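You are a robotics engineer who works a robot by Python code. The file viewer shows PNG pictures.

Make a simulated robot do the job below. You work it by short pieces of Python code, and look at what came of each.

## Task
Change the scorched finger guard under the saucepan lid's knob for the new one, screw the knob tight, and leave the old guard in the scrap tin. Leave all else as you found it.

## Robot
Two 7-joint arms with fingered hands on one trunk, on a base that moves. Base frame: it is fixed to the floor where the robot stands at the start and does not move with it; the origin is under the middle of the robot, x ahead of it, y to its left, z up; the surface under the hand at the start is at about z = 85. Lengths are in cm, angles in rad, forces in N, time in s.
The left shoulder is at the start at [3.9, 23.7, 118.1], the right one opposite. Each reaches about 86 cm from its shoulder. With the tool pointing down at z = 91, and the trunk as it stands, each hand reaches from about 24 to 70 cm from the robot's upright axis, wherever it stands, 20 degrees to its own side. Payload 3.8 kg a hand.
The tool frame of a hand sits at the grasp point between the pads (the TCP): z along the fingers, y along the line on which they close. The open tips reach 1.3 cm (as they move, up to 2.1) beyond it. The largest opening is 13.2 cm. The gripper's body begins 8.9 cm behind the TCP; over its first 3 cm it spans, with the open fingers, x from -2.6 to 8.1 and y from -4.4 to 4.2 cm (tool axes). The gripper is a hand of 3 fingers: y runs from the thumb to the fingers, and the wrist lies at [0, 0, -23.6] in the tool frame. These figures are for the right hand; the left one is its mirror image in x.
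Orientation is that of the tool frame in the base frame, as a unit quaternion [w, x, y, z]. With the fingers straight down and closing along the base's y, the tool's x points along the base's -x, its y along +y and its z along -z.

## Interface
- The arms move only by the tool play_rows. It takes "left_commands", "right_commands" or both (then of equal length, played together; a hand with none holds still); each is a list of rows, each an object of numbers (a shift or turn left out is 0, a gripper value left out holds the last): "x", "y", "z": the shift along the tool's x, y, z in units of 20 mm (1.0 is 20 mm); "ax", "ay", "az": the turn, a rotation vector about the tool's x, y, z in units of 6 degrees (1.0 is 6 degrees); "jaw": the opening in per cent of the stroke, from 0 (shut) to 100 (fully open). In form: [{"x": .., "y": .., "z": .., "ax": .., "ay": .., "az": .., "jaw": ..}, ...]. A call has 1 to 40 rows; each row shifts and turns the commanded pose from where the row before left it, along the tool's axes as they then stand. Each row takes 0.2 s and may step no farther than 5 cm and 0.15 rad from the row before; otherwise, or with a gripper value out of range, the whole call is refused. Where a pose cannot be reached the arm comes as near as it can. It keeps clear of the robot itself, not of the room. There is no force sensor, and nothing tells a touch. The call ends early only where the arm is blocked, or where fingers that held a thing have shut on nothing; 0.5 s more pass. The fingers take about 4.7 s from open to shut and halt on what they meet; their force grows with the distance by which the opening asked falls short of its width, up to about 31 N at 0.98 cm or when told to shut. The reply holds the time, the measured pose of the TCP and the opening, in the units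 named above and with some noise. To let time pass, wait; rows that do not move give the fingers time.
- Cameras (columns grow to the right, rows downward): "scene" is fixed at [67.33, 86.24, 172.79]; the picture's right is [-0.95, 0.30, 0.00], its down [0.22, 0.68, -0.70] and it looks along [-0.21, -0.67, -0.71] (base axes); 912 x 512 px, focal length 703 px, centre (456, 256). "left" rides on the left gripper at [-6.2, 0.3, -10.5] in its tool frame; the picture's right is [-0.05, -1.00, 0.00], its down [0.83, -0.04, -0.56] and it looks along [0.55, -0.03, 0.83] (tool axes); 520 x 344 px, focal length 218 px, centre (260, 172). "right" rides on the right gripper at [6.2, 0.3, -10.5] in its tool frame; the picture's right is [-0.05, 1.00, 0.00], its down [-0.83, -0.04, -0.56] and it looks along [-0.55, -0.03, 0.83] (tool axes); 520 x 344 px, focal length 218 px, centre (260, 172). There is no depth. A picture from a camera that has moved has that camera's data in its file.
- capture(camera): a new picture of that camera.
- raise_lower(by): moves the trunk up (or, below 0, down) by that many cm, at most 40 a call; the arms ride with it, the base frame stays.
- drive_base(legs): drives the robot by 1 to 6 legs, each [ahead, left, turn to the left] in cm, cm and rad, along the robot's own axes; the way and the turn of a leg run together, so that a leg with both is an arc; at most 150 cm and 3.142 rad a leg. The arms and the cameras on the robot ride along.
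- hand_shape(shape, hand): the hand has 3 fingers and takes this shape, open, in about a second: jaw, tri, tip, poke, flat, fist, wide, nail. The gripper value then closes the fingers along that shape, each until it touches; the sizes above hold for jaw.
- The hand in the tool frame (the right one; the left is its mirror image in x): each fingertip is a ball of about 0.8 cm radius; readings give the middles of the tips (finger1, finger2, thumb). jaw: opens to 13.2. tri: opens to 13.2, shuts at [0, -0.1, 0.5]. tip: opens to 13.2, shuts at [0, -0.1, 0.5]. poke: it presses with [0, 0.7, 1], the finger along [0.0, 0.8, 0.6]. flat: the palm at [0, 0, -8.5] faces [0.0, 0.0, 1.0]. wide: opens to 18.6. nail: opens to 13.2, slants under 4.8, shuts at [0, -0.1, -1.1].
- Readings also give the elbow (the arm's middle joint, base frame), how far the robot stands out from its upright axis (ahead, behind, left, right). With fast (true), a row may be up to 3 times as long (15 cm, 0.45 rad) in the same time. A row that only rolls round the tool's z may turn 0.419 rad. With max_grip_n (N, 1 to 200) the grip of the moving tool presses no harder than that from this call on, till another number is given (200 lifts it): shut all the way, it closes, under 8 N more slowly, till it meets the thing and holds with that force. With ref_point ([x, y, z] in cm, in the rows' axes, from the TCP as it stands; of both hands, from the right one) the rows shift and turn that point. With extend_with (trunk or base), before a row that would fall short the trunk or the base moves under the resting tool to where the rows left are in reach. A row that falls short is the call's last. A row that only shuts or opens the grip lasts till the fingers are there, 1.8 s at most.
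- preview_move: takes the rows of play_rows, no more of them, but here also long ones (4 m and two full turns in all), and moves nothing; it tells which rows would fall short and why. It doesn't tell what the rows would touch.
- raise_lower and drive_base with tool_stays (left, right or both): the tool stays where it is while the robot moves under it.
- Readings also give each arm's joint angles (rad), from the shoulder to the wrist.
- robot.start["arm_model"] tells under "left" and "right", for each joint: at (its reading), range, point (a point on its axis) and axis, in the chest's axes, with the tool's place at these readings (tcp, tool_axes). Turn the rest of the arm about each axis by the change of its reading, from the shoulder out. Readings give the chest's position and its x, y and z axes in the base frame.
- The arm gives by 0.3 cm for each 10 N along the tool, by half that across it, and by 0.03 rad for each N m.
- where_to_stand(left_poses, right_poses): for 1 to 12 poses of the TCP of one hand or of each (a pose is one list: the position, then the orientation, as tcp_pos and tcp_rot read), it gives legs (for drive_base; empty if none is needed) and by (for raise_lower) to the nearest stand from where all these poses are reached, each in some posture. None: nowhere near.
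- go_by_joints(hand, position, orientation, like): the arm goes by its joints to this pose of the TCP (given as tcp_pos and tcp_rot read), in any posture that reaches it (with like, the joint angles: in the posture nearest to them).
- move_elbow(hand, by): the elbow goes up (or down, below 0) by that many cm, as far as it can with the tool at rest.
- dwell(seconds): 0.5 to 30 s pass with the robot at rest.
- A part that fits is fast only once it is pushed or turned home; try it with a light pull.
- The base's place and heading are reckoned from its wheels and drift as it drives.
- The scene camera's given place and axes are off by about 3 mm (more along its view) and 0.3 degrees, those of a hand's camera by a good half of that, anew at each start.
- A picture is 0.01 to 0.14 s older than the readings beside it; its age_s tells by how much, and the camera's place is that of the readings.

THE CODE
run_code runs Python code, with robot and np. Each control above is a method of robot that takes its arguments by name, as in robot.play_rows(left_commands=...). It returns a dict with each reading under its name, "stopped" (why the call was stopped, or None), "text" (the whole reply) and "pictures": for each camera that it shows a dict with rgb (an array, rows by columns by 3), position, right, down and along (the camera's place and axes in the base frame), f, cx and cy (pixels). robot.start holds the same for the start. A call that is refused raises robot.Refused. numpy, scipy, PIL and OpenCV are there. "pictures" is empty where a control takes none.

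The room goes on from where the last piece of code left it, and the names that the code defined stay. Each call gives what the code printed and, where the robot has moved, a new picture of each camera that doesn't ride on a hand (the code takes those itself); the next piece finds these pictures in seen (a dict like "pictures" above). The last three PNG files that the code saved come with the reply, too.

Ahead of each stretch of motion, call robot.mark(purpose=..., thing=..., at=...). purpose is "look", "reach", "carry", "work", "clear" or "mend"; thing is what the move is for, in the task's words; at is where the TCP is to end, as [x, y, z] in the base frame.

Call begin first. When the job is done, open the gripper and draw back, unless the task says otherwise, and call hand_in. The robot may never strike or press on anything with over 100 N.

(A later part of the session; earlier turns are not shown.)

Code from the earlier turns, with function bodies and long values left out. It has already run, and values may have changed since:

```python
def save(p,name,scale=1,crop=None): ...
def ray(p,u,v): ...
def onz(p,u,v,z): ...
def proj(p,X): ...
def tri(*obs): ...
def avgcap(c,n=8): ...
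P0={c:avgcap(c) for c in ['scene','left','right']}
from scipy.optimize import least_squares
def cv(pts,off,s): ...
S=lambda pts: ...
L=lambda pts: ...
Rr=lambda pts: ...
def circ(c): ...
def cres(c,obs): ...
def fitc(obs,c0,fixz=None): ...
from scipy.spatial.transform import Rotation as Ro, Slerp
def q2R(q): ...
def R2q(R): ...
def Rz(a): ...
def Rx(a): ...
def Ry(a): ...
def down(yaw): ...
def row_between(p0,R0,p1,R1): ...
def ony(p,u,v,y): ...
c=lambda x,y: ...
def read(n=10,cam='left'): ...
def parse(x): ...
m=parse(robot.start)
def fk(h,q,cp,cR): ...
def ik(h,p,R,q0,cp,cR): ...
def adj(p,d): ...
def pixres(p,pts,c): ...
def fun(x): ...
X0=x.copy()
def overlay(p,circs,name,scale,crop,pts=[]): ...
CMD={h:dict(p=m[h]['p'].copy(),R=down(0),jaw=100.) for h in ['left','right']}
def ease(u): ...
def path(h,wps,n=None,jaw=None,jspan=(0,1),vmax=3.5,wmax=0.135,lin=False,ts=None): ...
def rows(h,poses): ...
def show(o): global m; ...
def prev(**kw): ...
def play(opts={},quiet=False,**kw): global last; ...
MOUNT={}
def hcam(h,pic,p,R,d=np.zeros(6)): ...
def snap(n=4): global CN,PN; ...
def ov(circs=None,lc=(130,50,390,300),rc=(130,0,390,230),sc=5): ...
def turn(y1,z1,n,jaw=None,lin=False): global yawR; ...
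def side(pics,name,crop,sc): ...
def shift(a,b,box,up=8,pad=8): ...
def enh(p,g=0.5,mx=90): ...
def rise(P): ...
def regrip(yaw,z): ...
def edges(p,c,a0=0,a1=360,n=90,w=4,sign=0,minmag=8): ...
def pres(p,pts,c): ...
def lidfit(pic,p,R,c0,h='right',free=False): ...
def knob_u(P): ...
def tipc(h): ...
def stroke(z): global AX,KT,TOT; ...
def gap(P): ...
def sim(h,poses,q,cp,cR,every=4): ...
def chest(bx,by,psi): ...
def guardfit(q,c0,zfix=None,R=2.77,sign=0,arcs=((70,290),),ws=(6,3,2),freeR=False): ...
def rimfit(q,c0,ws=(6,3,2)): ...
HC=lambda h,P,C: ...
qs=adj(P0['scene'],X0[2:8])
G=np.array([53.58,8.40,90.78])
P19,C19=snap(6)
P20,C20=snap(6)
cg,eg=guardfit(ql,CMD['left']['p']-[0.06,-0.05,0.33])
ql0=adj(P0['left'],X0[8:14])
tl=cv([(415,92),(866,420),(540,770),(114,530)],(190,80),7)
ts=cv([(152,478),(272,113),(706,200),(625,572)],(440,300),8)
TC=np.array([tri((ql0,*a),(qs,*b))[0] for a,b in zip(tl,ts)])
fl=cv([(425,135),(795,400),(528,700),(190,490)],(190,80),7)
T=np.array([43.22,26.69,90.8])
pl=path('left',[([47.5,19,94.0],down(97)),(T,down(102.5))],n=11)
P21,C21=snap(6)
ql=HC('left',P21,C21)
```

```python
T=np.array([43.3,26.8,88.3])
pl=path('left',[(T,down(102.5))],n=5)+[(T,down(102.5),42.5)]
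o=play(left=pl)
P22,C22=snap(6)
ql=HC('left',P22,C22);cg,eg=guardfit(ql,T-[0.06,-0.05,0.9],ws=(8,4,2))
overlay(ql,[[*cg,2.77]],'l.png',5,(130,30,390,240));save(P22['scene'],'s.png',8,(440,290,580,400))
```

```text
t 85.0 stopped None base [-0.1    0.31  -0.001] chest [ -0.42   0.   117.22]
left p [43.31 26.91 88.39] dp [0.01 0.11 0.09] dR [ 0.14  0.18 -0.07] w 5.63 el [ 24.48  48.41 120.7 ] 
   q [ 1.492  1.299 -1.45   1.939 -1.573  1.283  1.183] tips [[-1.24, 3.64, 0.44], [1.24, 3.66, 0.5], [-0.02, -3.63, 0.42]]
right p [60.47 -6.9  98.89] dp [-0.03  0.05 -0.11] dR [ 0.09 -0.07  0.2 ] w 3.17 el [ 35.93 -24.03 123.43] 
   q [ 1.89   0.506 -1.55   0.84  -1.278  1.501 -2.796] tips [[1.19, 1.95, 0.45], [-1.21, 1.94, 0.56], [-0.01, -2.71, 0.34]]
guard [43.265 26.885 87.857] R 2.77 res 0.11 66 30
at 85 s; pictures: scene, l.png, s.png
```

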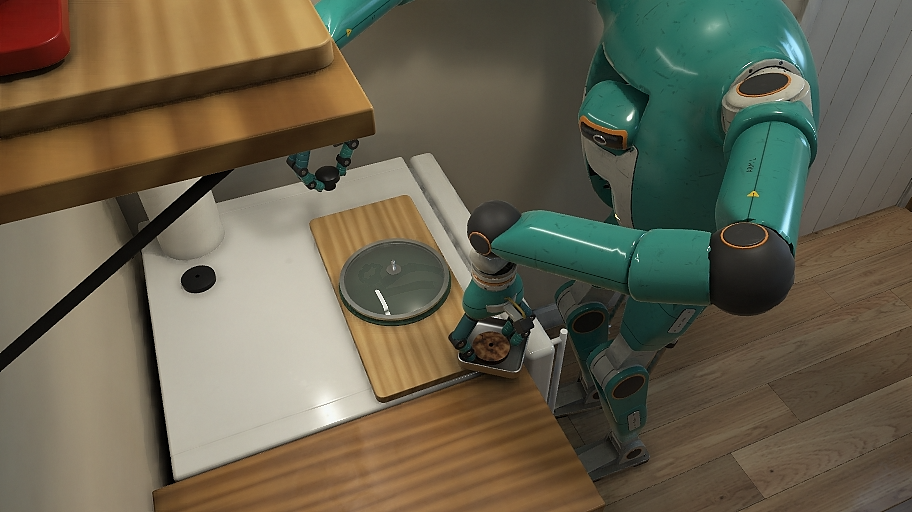

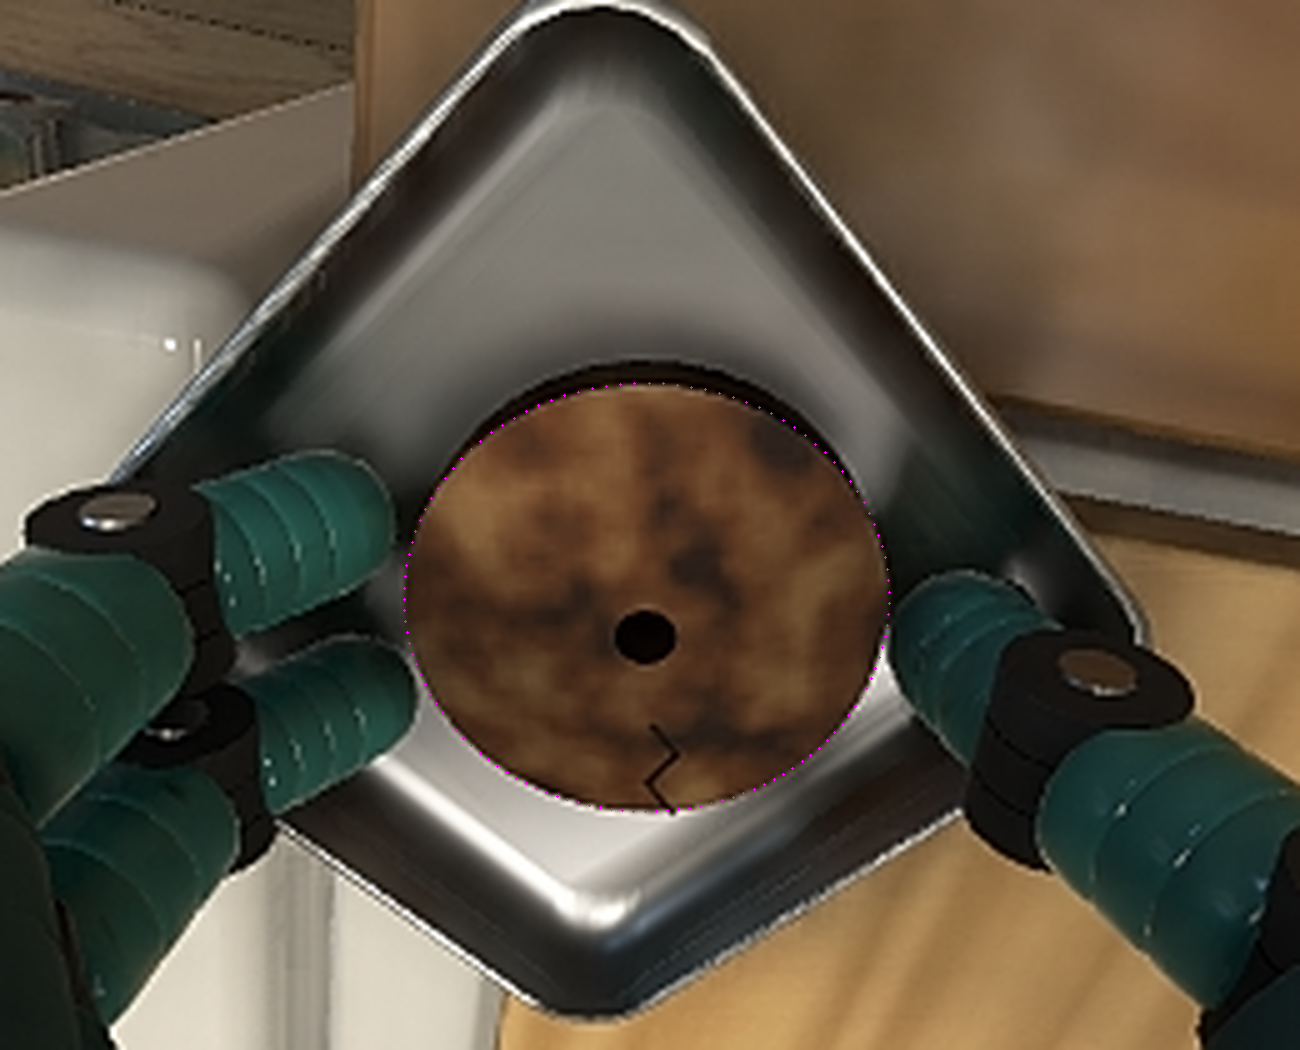

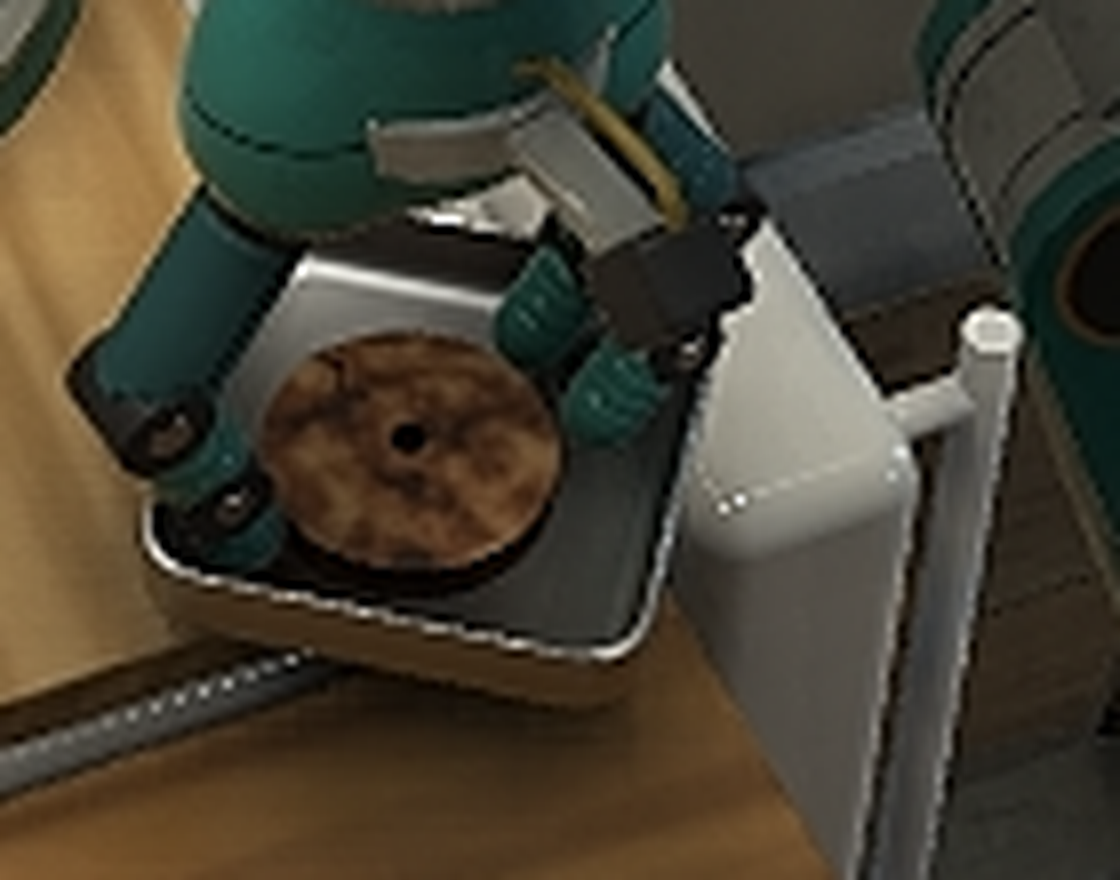

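```python
robot.mark(purpose='reach',thing='new finger guard',at=[84.6,-3.2,86.4])
pl=path('left',[(T+[0,0,2.8],down(102.5)),([52,39,92.5],down(124))],n=12,jaw=53,jspan=(0.35,0.9),ts=[0.3,1])
prev(left=pl)
o=play(left=pl);print(o['stands out'])
P23,C23=snap(4);m23=m
save(P23['left'],'l.png',2);save(P23['scene'],'s.png',8,(440,290,580,400))
```

```text
every row is in reach
left fingertips at the last pose, as now bent (base frame): [[48.2, 37.9, 92.0], [49.6, 36.0, 92.0], [54.9, 41.0, 92.1]]
t 87.9 stopped None base [-0.1    0.31  -0.001] chest [ -0.53  -0.02 117.32]
left p [51.95 38.97 92.47] dp [-0.05 -0.03 -0.03] dR [0.21 0.15 0.05] w 6.89 el [ 24.25  48.82 121.39] 
   q [ 1.517  1.316 -1.422  1.436 -1.421  1.375  1.028] tips [[-1.26, 4.28, 0.46], [1.24, 4.27, 0.41], [-0.04, -4.45, 0.35]]
right p [60.5  -6.9  98.94] dp [ 0.    0.05 -0.06] dR [ 0.09 -0.07  0.2 ] w 3.17 el [ 35.92 -23.7  124.04] 
   q [ 1.887  0.503 -1.552  0.831 -1.276  1.501 -2.8  ] tips [[1.19, 1.95, 0.45], [-1.21, 1.94, 0.56], [-0.01, -2.71, 0.34]]
[66.8, 28.0, 55.7, 31.5]
at 88 s; pictures: scene, l.png, s.png
```

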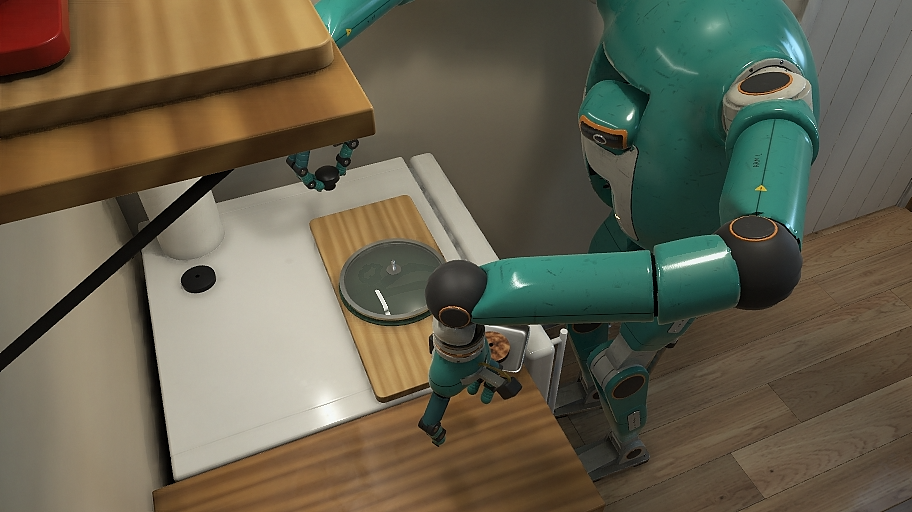

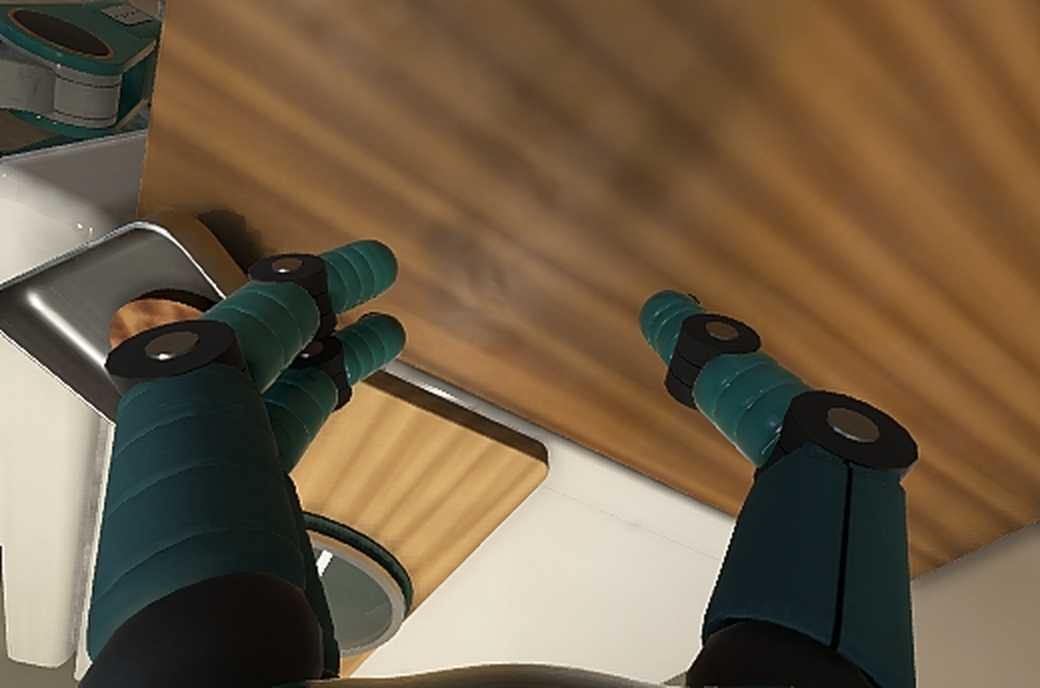

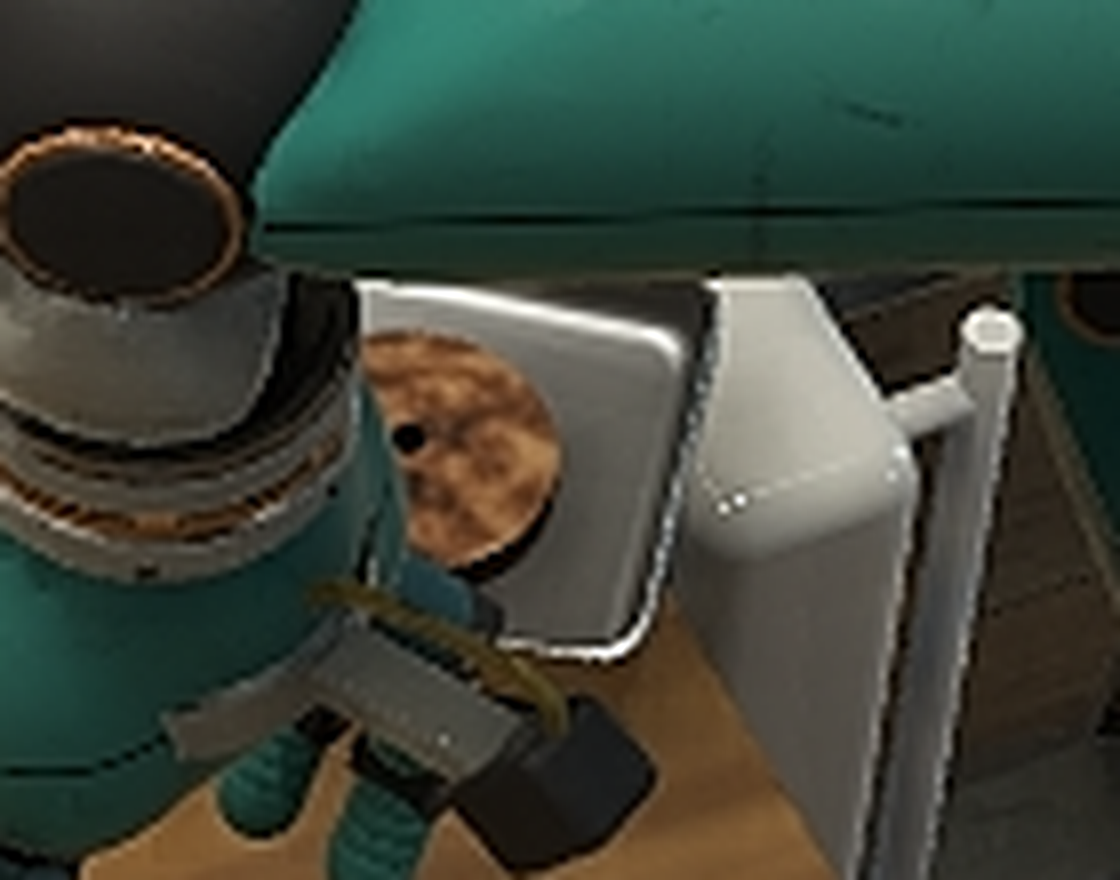

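```python
ql=HC('left',P23,C23);q=dict(ql);q['rgb']=enh(q,0.7,160)['rgb']
pts=[[8,14,0],[12,14,0],[16,14,0],[8,6,0],[12,6,0],[16,6,0],[4.4,14,42.1]]
print(proj(ql,pts))
overlay(q,[],'l.png',12,(0,0,100,90),pts)
print('knee disc',tri((ql,62/2,32/2),(qs,500+385/3,1160/3)))
```

```text
[[131.681  25.852]
 [141.668  33.133]
 [151.352  40.192]
 [124.988  44.656]
 [134.684  51.373]
 [144.097  57.893]
 [ 24.839  13.503]]
knee disc (array([ 4.566, 13.55 , 40.747]), [0.09559056389128233, 0.09559056389127654])
at 88 s; pictures: l.png
```

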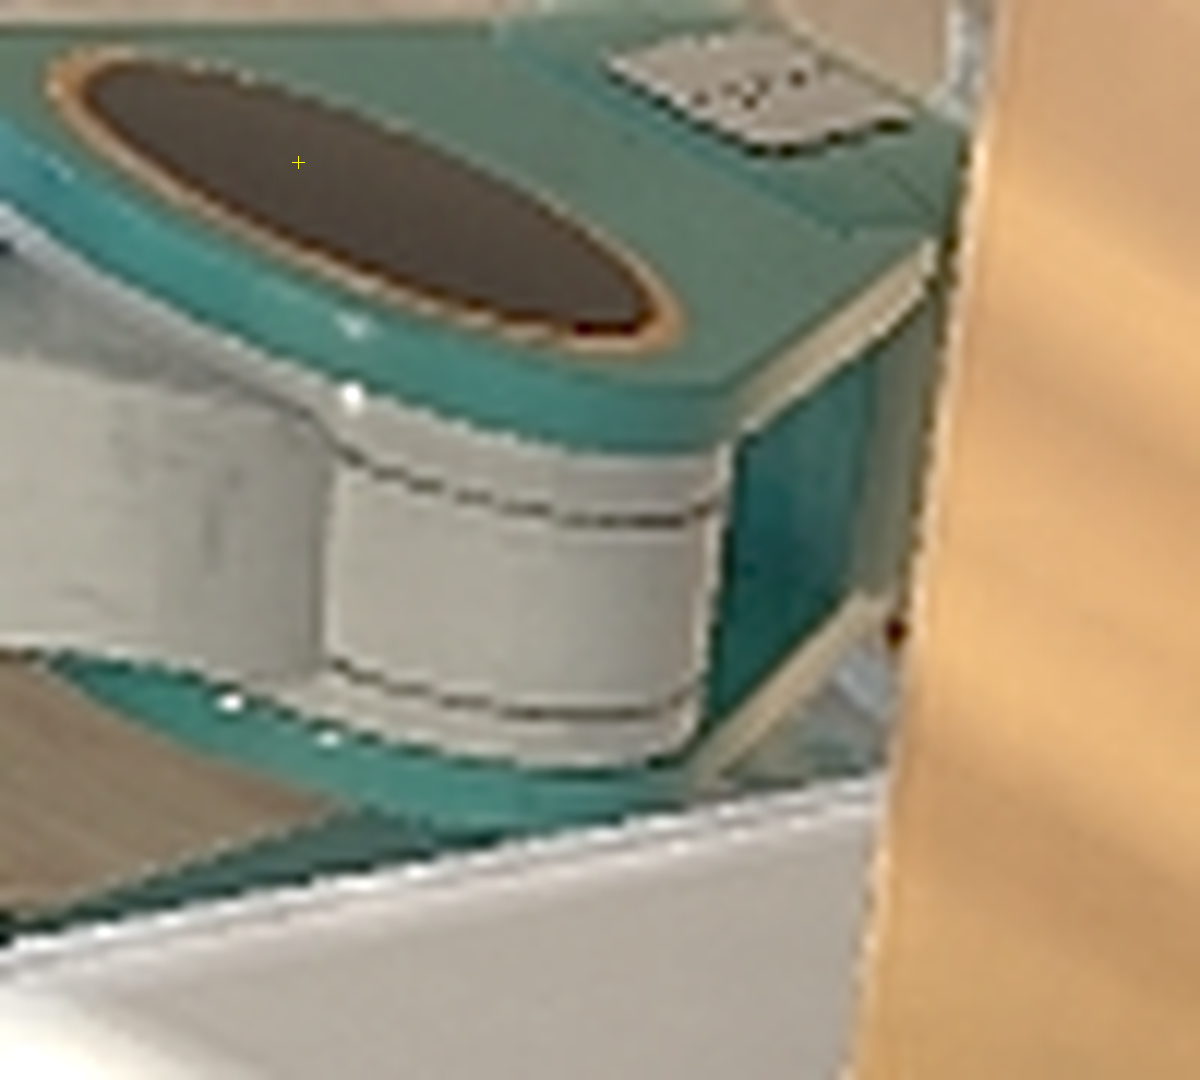

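```python
o=robot.drive_base(legs=[[12.2,3.2,-0.593]],tool_stays='right');last=o
print(o['text']);m=parse(o)
P24={c:avgcap(c,6) for c in ['scene','left','right']};m24=m
save(P24['left'],'l.png',2);save(P24['right'],'r.png',2)
```

```text
time: 99.0
left_tcp_pos: [67.8, 21.98, 92.45]
left_tcp_rot: [-0.002, 0.8, -0.6, -0.001]
left_grip_width: 6.89
left_shape: jaw
left_fingertips: [[-1.26, 4.28, 0.46], [1.24, 4.27, 0.41], [-0.04, -4.45, 0.35]]
left_joint angles: [1.517, 1.318, -1.422, 1.44, -1.422, 1.375, 1.031]
left_elbow: [44.48, 39.46, 121.64]
right_tcp_pos: [60.48, -7.28, 98.97]
right_tcp_rot: [0.002, 0.575, 0.818, 0.0]
right_grip_width: 3.16
right_shape: jaw
right_fingertips: [[1.19, 1.95, 0.45], [-1.21, 1.94, 0.56], [-0.01, -2.71, 0.34]]
right_joint angles: [1.965, 0.19, -1.499, 0.763, -1.288, 1.515, -2.84]
right_elbow: [35.03, -22.52, 123.29]
trunk travel left (down, up): [-46.8, 1.4]
robot x, y, heading: [6.58, 0.89, -0.308]
stands out: [59.8, 28.0, 55.7, 31.2]
chest position: [5.99, 0.76, 117.24]
chest axes: [[0.9353, -0.2997, -0.188], [0.3052, 0.9523, 0.0004], [0.179, -0.0577, 0.9822]]
stopped in leg 1: the robot was blocked; the commanded pose is now the measured one
at 99 s; pictures: scene, l.png, r.png
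```

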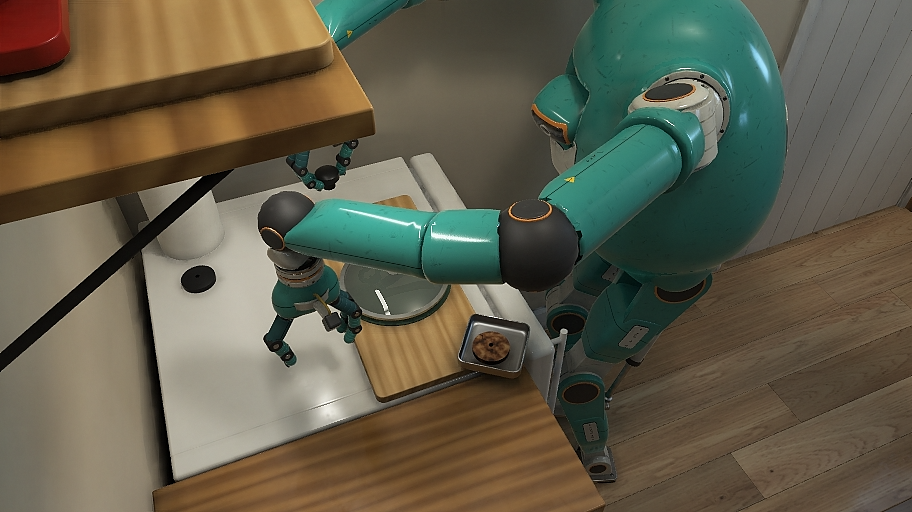

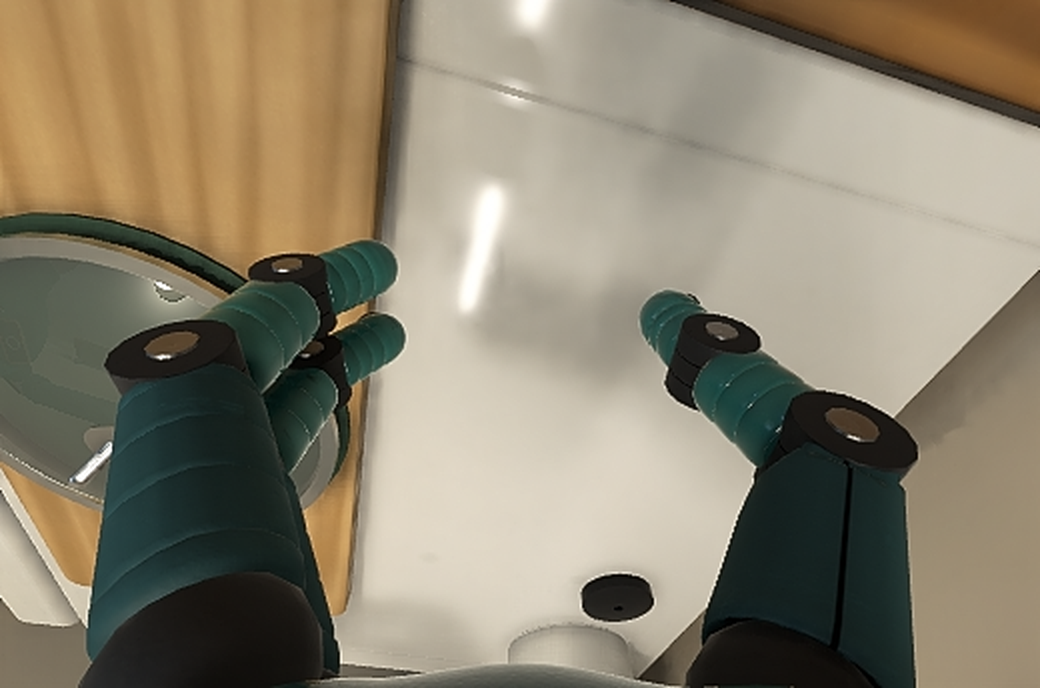

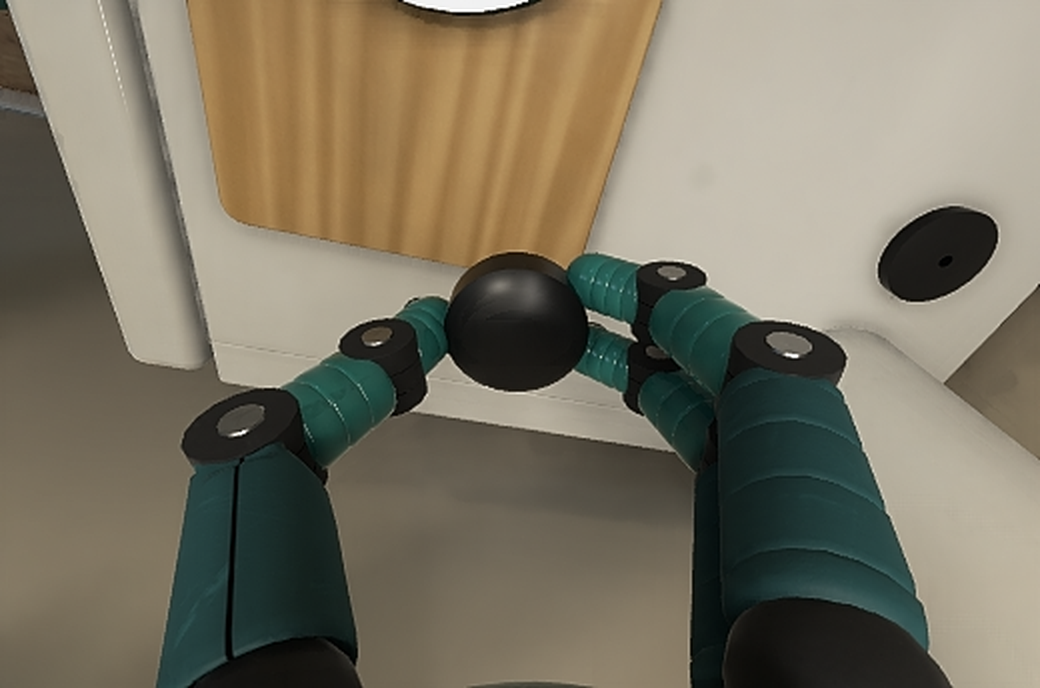

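```python
for h in CMD:
    p=P24[h];Rc=np.stack([p['right'],p['down'],p['along']],1);Rt=Ro.from_matrix(Rc@MOUNT[h]['R'].T).as_matrix();pt=p['position']-Rt@MOUNT[h]['t']
    print(h,pt,m[h]['p'],np.degrees(Ro.from_matrix(Rt@m[h]['R'].T).as_rotvec()))
    CMD[h]['p']=0.7*m[h]['p']+0.3*pt;CMD[h]['R']=Ro.from_matrix([Rt,m[h]['R']]).mean().as_matrix()
C24={h:dict(CMD[h]) for h in CMD}
for nm,box in [('guard',(178,262,220,297)),('door',(520,325,570,365)),('roll',(160,220,228,262)),('lid',(345,295,440,328)),('tin',(495,320,533,380))]:
    print(nm,shift(P23['scene'],P24['scene'],box))
ql=HC('left',P24,C24);qr_=HC('right',P24,C24)
for q in (ql,qr_): guardfit(q,[84.5,-3.2,85.9],sign=1,ws=(8,4,2))
print('hole',tri((ql,618.5/2,608/2),(qr_,945/2,261.5/2)))
rp=np.array([onz(ql,u/2,v/2,85.1) for u,v in [(512,645),(535,629),(570,623),(605,629),(627,646)]]+[onz(qr_,u/2,v/2,85.1) for u,v in [(830,332),(855,328),(880,336)]]);print(rp)
print(least_squares(lambda x:np.hypot(rp[:,0]-x[0],rp[:,1]-x[1])-5.5,[85,-14]).x)
TH=np.array([0,-3.37,0.37]);F2=np.array([1.2,3.27,0.47]);MT=(TH+F2)/2
def tilted(az,t,th=TH,f2=F2):
    d=(f2-th)/np.linalg.norm(f2-th);up=np.array([0,0,-1.]);up-=d*(up@d);up/=np.linalg.norm(up);e=np.cross(d,up)
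    B=np.stack([e,d,up],1)   # e ahead, d left, up
    return Rz(az)@Ry(-t)@B.T
NG=np.array([84.6,-3.3,86.0])
for az in (-21,-28,-35):
    R=tilted(az,35);p=NG-R@MT
    body=[([0,-4.4,.4],.85),([0,-5.4,-1.2],1.3),([0,-6.4,-3.8],1.6),([0,-3.5,-9],1.5),([-6.2,.3,-10.5],2.2)]
    print(az,'wrist',p+R@[0,0,-23.6],'cam',p+R@MOUNT['left']['t'],'roll clear',[round(np.hypot(*((p+R@b)[:2]-[85.3,-14.5]))-5.6-r,1) for b,r in body],ik('left',p,R,m['left']['q'],m['cp'],m['cR']))
    pl=path('left',[(p+[-2,1,4],R),(p,R)],n=30);prev(left=pl)
```

```text
left [67.791 22.024 92.285] [67.8  21.98 92.45] [-0.053  0.167 -0.094]
right [60.602 -7.187 99.102] [60.48 -7.28 98.97] [-0.056  0.118  0.104]
guard (array([0., 0.]), 1.0)
door (array([0., 0.]), 0.948)
roll (array([0., 0.]), 1.0)
lid (array([0., 0.]), 0.667)
tin (array([0.   , 0.125]), 0.784)
guard [84.407 -2.697 86.173] R 2.77 res 0.19 73 30
guard [84.361 -3.592 86.416] R 2.77 res 0.11 73 30
hole (array([85.057, -3.678, 85.993]), [0.08233670663563403, 0.08233670663564582])
[[ 79.812 -14.42   85.1  ]
 [ 80.717 -10.868  85.1  ]
 [ 83.169  -8.882  85.1  ]
 [ 86.47   -8.897  85.1  ]
 [ 89.783 -11.223  85.1  ]
 [ 82.906 -10.     85.1  ]
 [ 84.286  -9.261  85.1  ]
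 [ 86.338  -9.305  85.1  ]]
[ 85.244 -14.463]
-21 wrist [ 72.05    1.075 106.017] cam [83.561 -3.969 98.827] roll clear [np.float64(1.1), np.float64(0.7), np.float64(1.2), np.float64(4.9), np.float64(2.8)] (array([ 1.575,  0.605, -1.589,  0.754, -1.724,  0.725, -1.149]), np.float64(0.0), array([ 49.315,  18.595, 114.518]))
every row is in reach
left fingertips at the last pose, as now bent (base frame): [[88.1, -0.7, 87.4], [86.4, 0.4, 86.1], [83.0, -7.7, 85.9]]
-28 wrist [ 72.677   2.572 106.017] cam [83.487 -3.838 98.827] roll clear [np.float64(1.5), np.float64(1.3), np.float64(2.0), np.float64(5.6), np.float64(3.0)] (array([ 1.541,  0.626, -1.512,  0.746, -1.663,  0.709, -1.37 ]), np.float64(0.0), array([ 49.323,  19.557, 113.903]))
every row is in reach
left fingertips at the last pose, as now bent (base frame): [[88.5, -1.1, 87.5], [87.0, 0.2, 86.1], [82.6, -7.4, 85.9]]
-35 wrist [ 73.481   3.981 106.017] cam [83.43  -3.698 98.827] roll clear [np.float64(1.9), np.float64(1.9), np.float64(2.9), np.float64(6.3), np.float64(3.1)] (array([ 1.504,  0.63 , -1.414,  0.708, -1.592,  0.719, -1.621]), np.float64(0.0), array([ 49.233,  20.047, 113.082]))
every row is in reach
left fingertips at the last pose, as now bent (base frame): [[88.7, -1.6, 87.5], [87.4, -0.1, 86.1], [82.1, -7.1, 85.9]]
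at 99 s; pictures: scene
```

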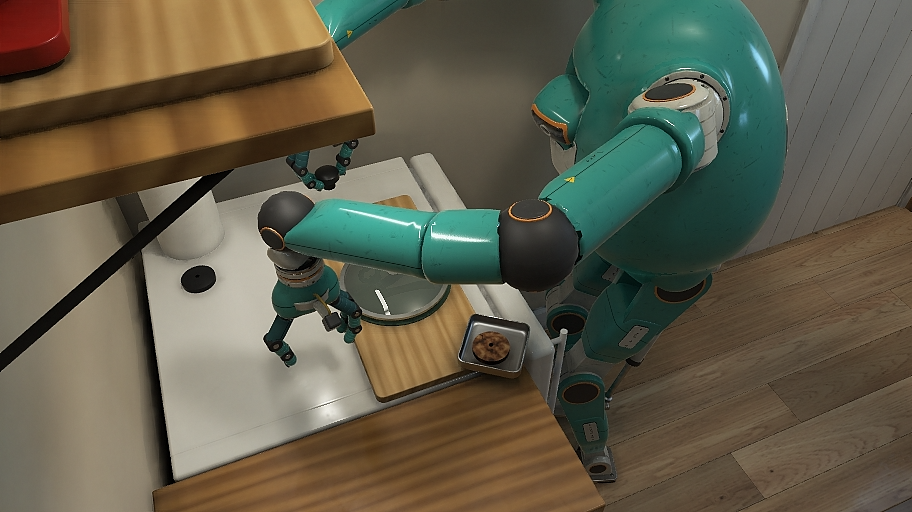

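```python
RG=tilted(-35,35)
def mid(Ra,Rb,u): return Slerp([0,1],Ro.from_matrix([Ra,Rb]))([u]).as_matrix()[0]
pre=np.array([84.55,-3.15,88.6])-RG@MT
pl=path('left',[([77.5,8.5,92.0],mid(CMD['left']['R'],RG,0.75)),(pre,RG)],n=26)
print(max(np.linalg.norm([r['ax'],r['ay'],r['az']]) for r in rows('left',pl))*np.pi/30)
sim('left',pl,m['left']['q'],m['cp'],m['cR']);prev(left=pl)
robot.mark(purpose='reach',thing='new finger guard',at=(NG-RG@MT).tolist())
o=play(left=pl)
P25,C25=snap(8)
ql=HC('left',P25,C25)
def discfit(q,c0,R=2.77,zfix=None,ws=(10,4,2),sign=1):
    c=np.array(c0,float)
    for w in ws:
        e=edges(q,[*c,R],0,360,120,w,sign,8)
        if zfix is None: r=least_squares(lambda x:pres(q,e,[*x,R]),c,loss='cauchy',f_scale=0.3);c=r.x
        else: r=least_squares(lambda x:pres(q,e,[x[0],x[1],zfix,x[2]]),[c[0],c[1],R],loss='cauchy',f_scale=0.3);c=np.r_[r.x[:2],zfix];R=r.x[2]
    print('disc',c,round(R,3),np.median(np.abs(r.fun)).round(2),len(e));return c
cn=discfit(ql,[84.6,-3.2,85.9])
overlay(ql,[[*cn,2.77]],'l.png',3,(0,0,520,344))
```

```text
0.13545441243223946
left end q [ 1.537  0.677 -1.41   0.775 -1.606  0.758 -1.583] elbow [ 49.493  21.071 114.61 ] min [ 44.292  21.071 114.61 ] max [ 49.565  39.646 121.876]
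every row is in reach
left fingertips at the last pose, as now bent (base frame): [[88.7, -1.4, 90.1], [87.3, 0.0, 88.7], [82.1, -7.0, 88.5]]
t 104.7 stopped None base [ 6.61   0.9   -0.312] chest [  6.11   0.98 117.33]
left p [84.9  -3.6  89.19] dp [ 0.181 -0.254 -0.097] dR [ 0.19  0.19 -0.13] w 6.87 el [ 49.48  20.78 114.69] 
   q [ 1.536  0.67  -1.398  0.764 -1.616  0.768 -1.585] tips [[-1.26, 4.28, 0.46], [1.24, 4.27, 0.41], [-0.04, -4.45, 0.35]]
right p [60.61 -7.36 98.87] dp [ 0.093 -0.108 -0.139] dR [-0.07  0.01 -0.62] w 3.16 el [ 34.94 -22.98 123.47] 
   q [ 1.965  0.19  -1.501  0.761 -1.288  1.515 -2.838] tips [[1.19, 1.95, 0.45], [-1.21, 1.94, 0.56], [-0.01, -2.71, 0.34]]
disc [84.577 -3.067 85.97 ] 2.77 0.1 120
at 105 s; pictures: scene, l.png
```

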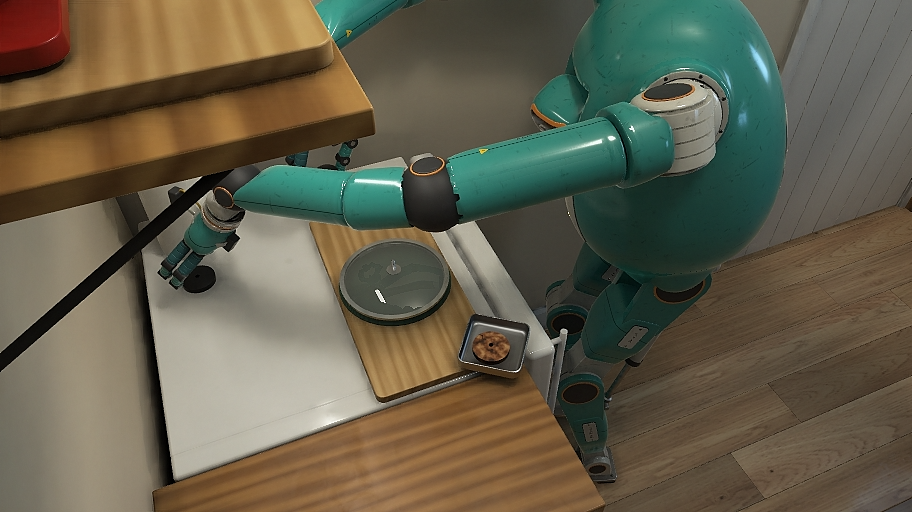

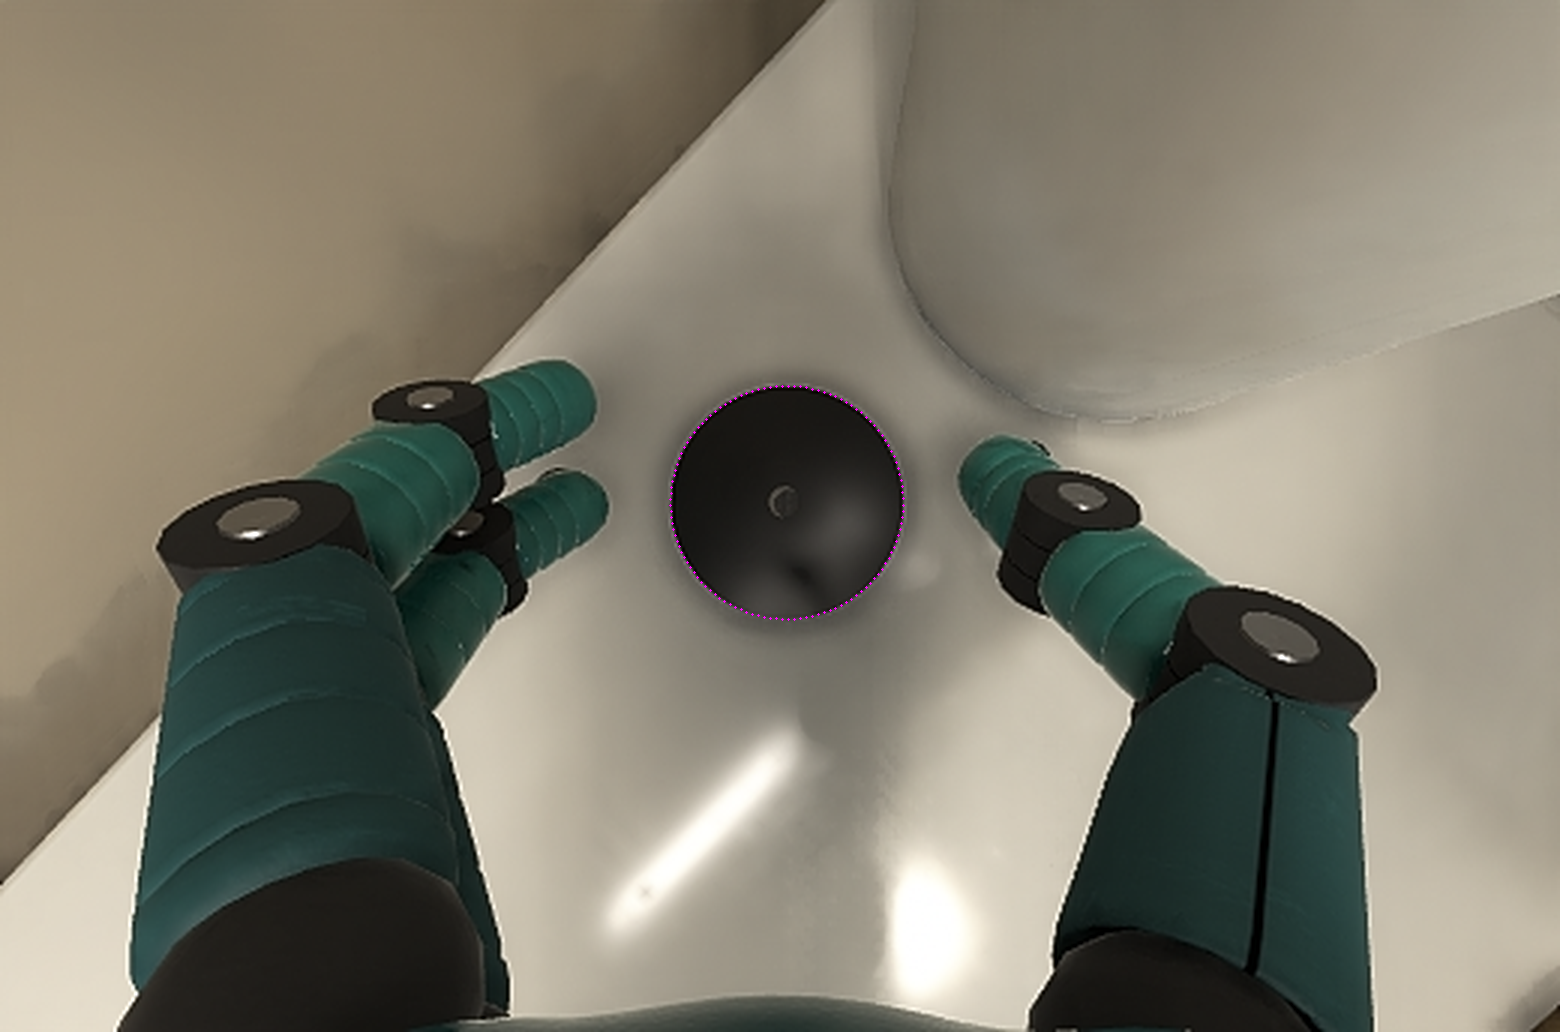

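```python
NG=np.array([84.58,-3.07,85.93])
pl=path('left',[(NG-RG@MT,RG)],n=6,jaw=47)
o=play(left=pl)
P26,C26=snap(8)
ql=HC('left',P26,C26);cn=discfit(ql,[84.6,-3.1,85.9])
tp=[CMD['left']['p']+RG@t for t in m['left']['tips']];print(np.array(tp),(tp[1]+tp[2])/2)
overlay(ql,[[*cn,2.77]]+[[*t,0.8] for t in tp],'l.png',6,(150,90,370,250),tp+[(tp[1]+tp[2])/2]);save(P26['scene'],'s.png',10,(150,230,250,310))
```

```text
t 106.3 stopped None base [ 6.6    0.9   -0.312] chest [  6.01   0.89 117.26]
left p [84.8  -3.62 86.95] dp [ 0.051 -0.354  0.333] dR [-0.16  0.08  0.02] w 6.17 el [ 49.22  19.85 112.96] 
   q [ 1.499  0.635 -1.391  0.712 -1.609  0.728 -1.618] tips [[-1.22, 3.86, 0.49], [1.21, 3.99, 0.54], [0.01, -4.05, 0.35]]
right p [60.57 -7.38 98.87] dp [ 0.053 -0.128 -0.139] dR [-0.07  0.01 -0.62] w 3.16 el [ 34.94 -22.98 123.47] 
   q [ 1.963  0.188 -1.501  0.759 -1.288  1.515 -2.838] tips [[1.19, 1.95, 0.45], [-1.21, 1.94, 0.56], [-0.01, -2.71, 0.34]]
disc [84.603 -2.971 85.642] 2.77 0.1 120
[[88.278 -1.357 87.342]
 [87.031  0.201 85.949]
 [82.169 -6.316 85.863]] [84.6   -3.057 85.906]
at 106 s; pictures: scene, l.png, s.png
```

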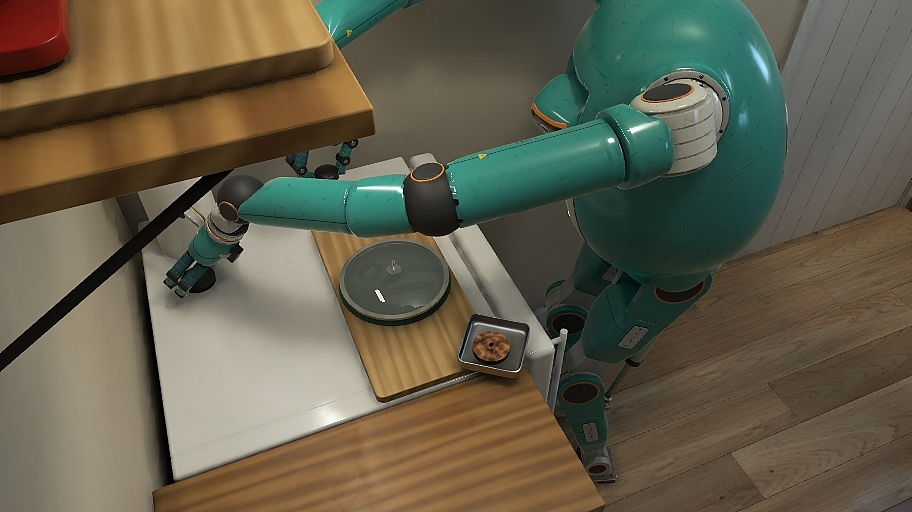

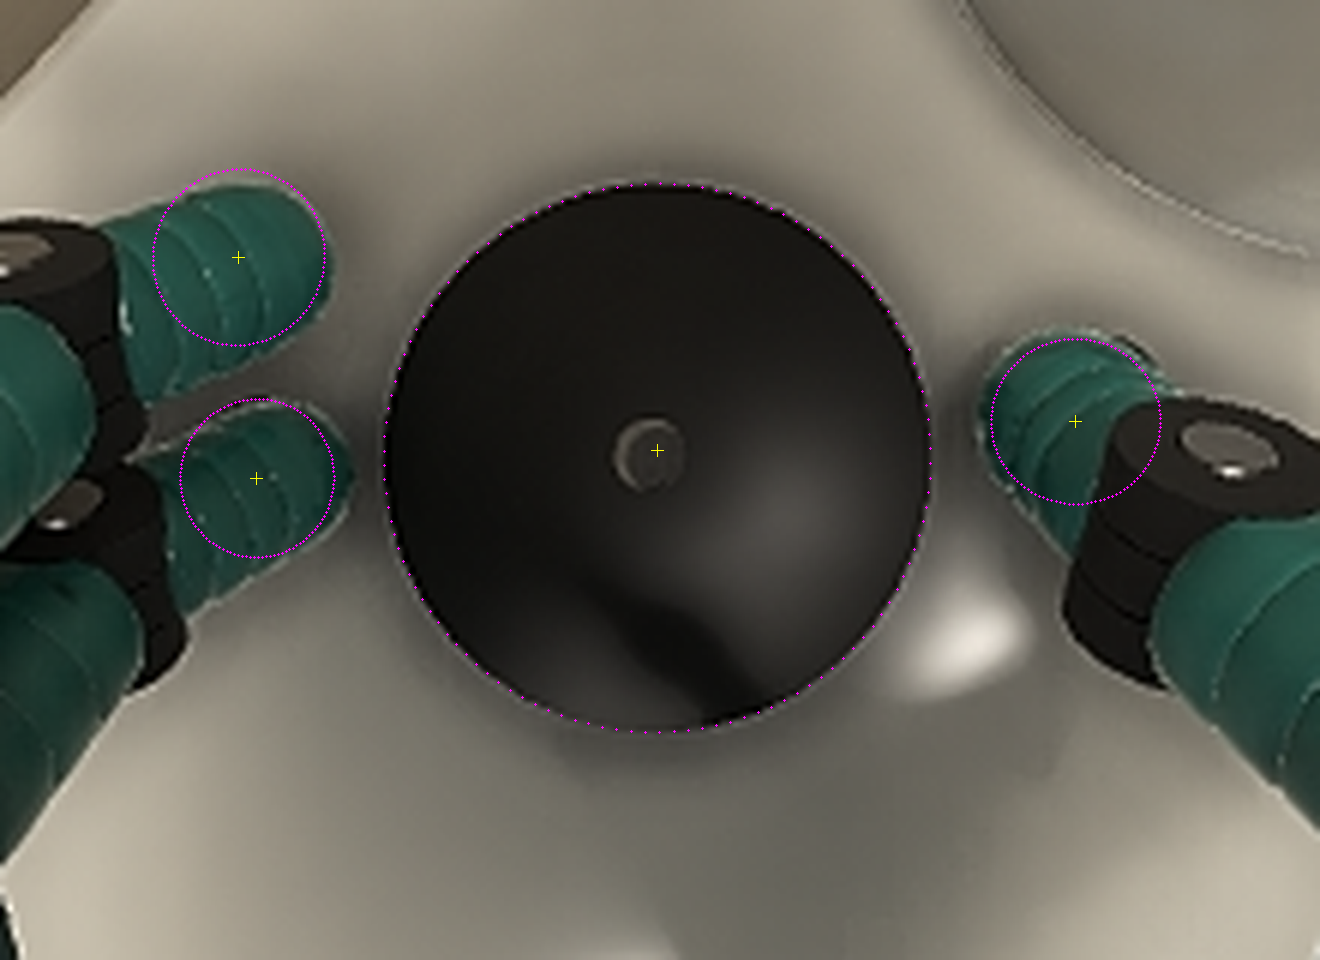

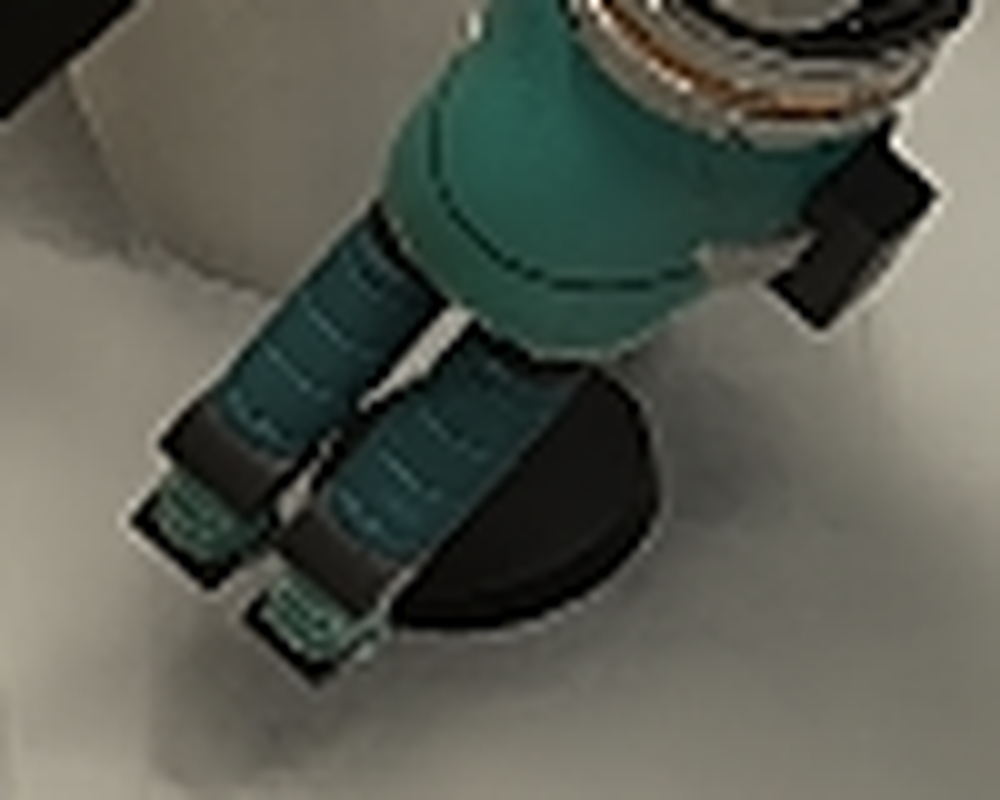

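```python
p=CMD['left']['p']+[0,0,0.27]
o=play(dict(max_grip_n=10),left=[(p,RG,45),(p,RG,20)])
P27,C27=snap(6);ql=HC('left',P27,C27);cn=discfit(ql,[84.6,-3.1,85.9]);print('tool',RG.T@(cn-p))
if m['left']['w']>4.5:
    robot.mark(purpose='carry',thing='new finger guard',at=[53.6,8.4,91.3])
    o=play(left=path('left',[(p+[-0.1,0.1,1.5],RG)],n=4))
P28,C28=snap(6);ql=HC('left',P28,C28);cn=discfit(ql,CMD['left']['p']+RG@MT-[0,0,0.3]);print('tool',RG.T@(cn-CMD['left']['p']))
side([P27['left'],P28['left']],'l.png',(170,100,350,240),5);side([P27['scene'],P28['scene']],'s.png',(150,230,250,310),8)
side([P24['right'],P27['right'],P28['right']],'r.png',(410,70,520,190),5)
```

```text
t 107.6 stopped None base [ 6.61   0.9   -0.312] chest [  6.03   0.89 117.25]
left p [84.84 -3.46 87.02] dp [ 0.091 -0.194  0.133] dR [ 0.07 -0.01 -0.01] w 4.14 el [ 49.49  20.01 113.38] 
   q [ 1.503  0.637 -1.396  0.719 -1.616  0.731 -1.607] tips [[-1.27, 2.38, 0.42], [1.25, 3.26, 0.49], [-0.09, -2.79, 0.4]]
right p [60.59 -7.38 98.91] dp [ 0.073 -0.128 -0.099] dR [-0.07  0.01 -0.62] w 3.16 el [ 34.93 -23.06 123.54] 
   q [ 1.965  0.19  -1.501  0.761 -1.288  1.515 -2.838] tips [[1.19, 1.95, 0.45], [-1.21, 1.94, 0.56], [-0.01, -2.71, 0.34]]
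disc [84.742 -2.87  85.784] 2.77 0.12 93
tool [0.865 0.158 0.775]
disc [84.742 -2.87  85.781] 2.77 0.12 93
tool [0.866 0.158 0.777]
at 108 s; pictures: scene, l.png, s.png, r.png
```

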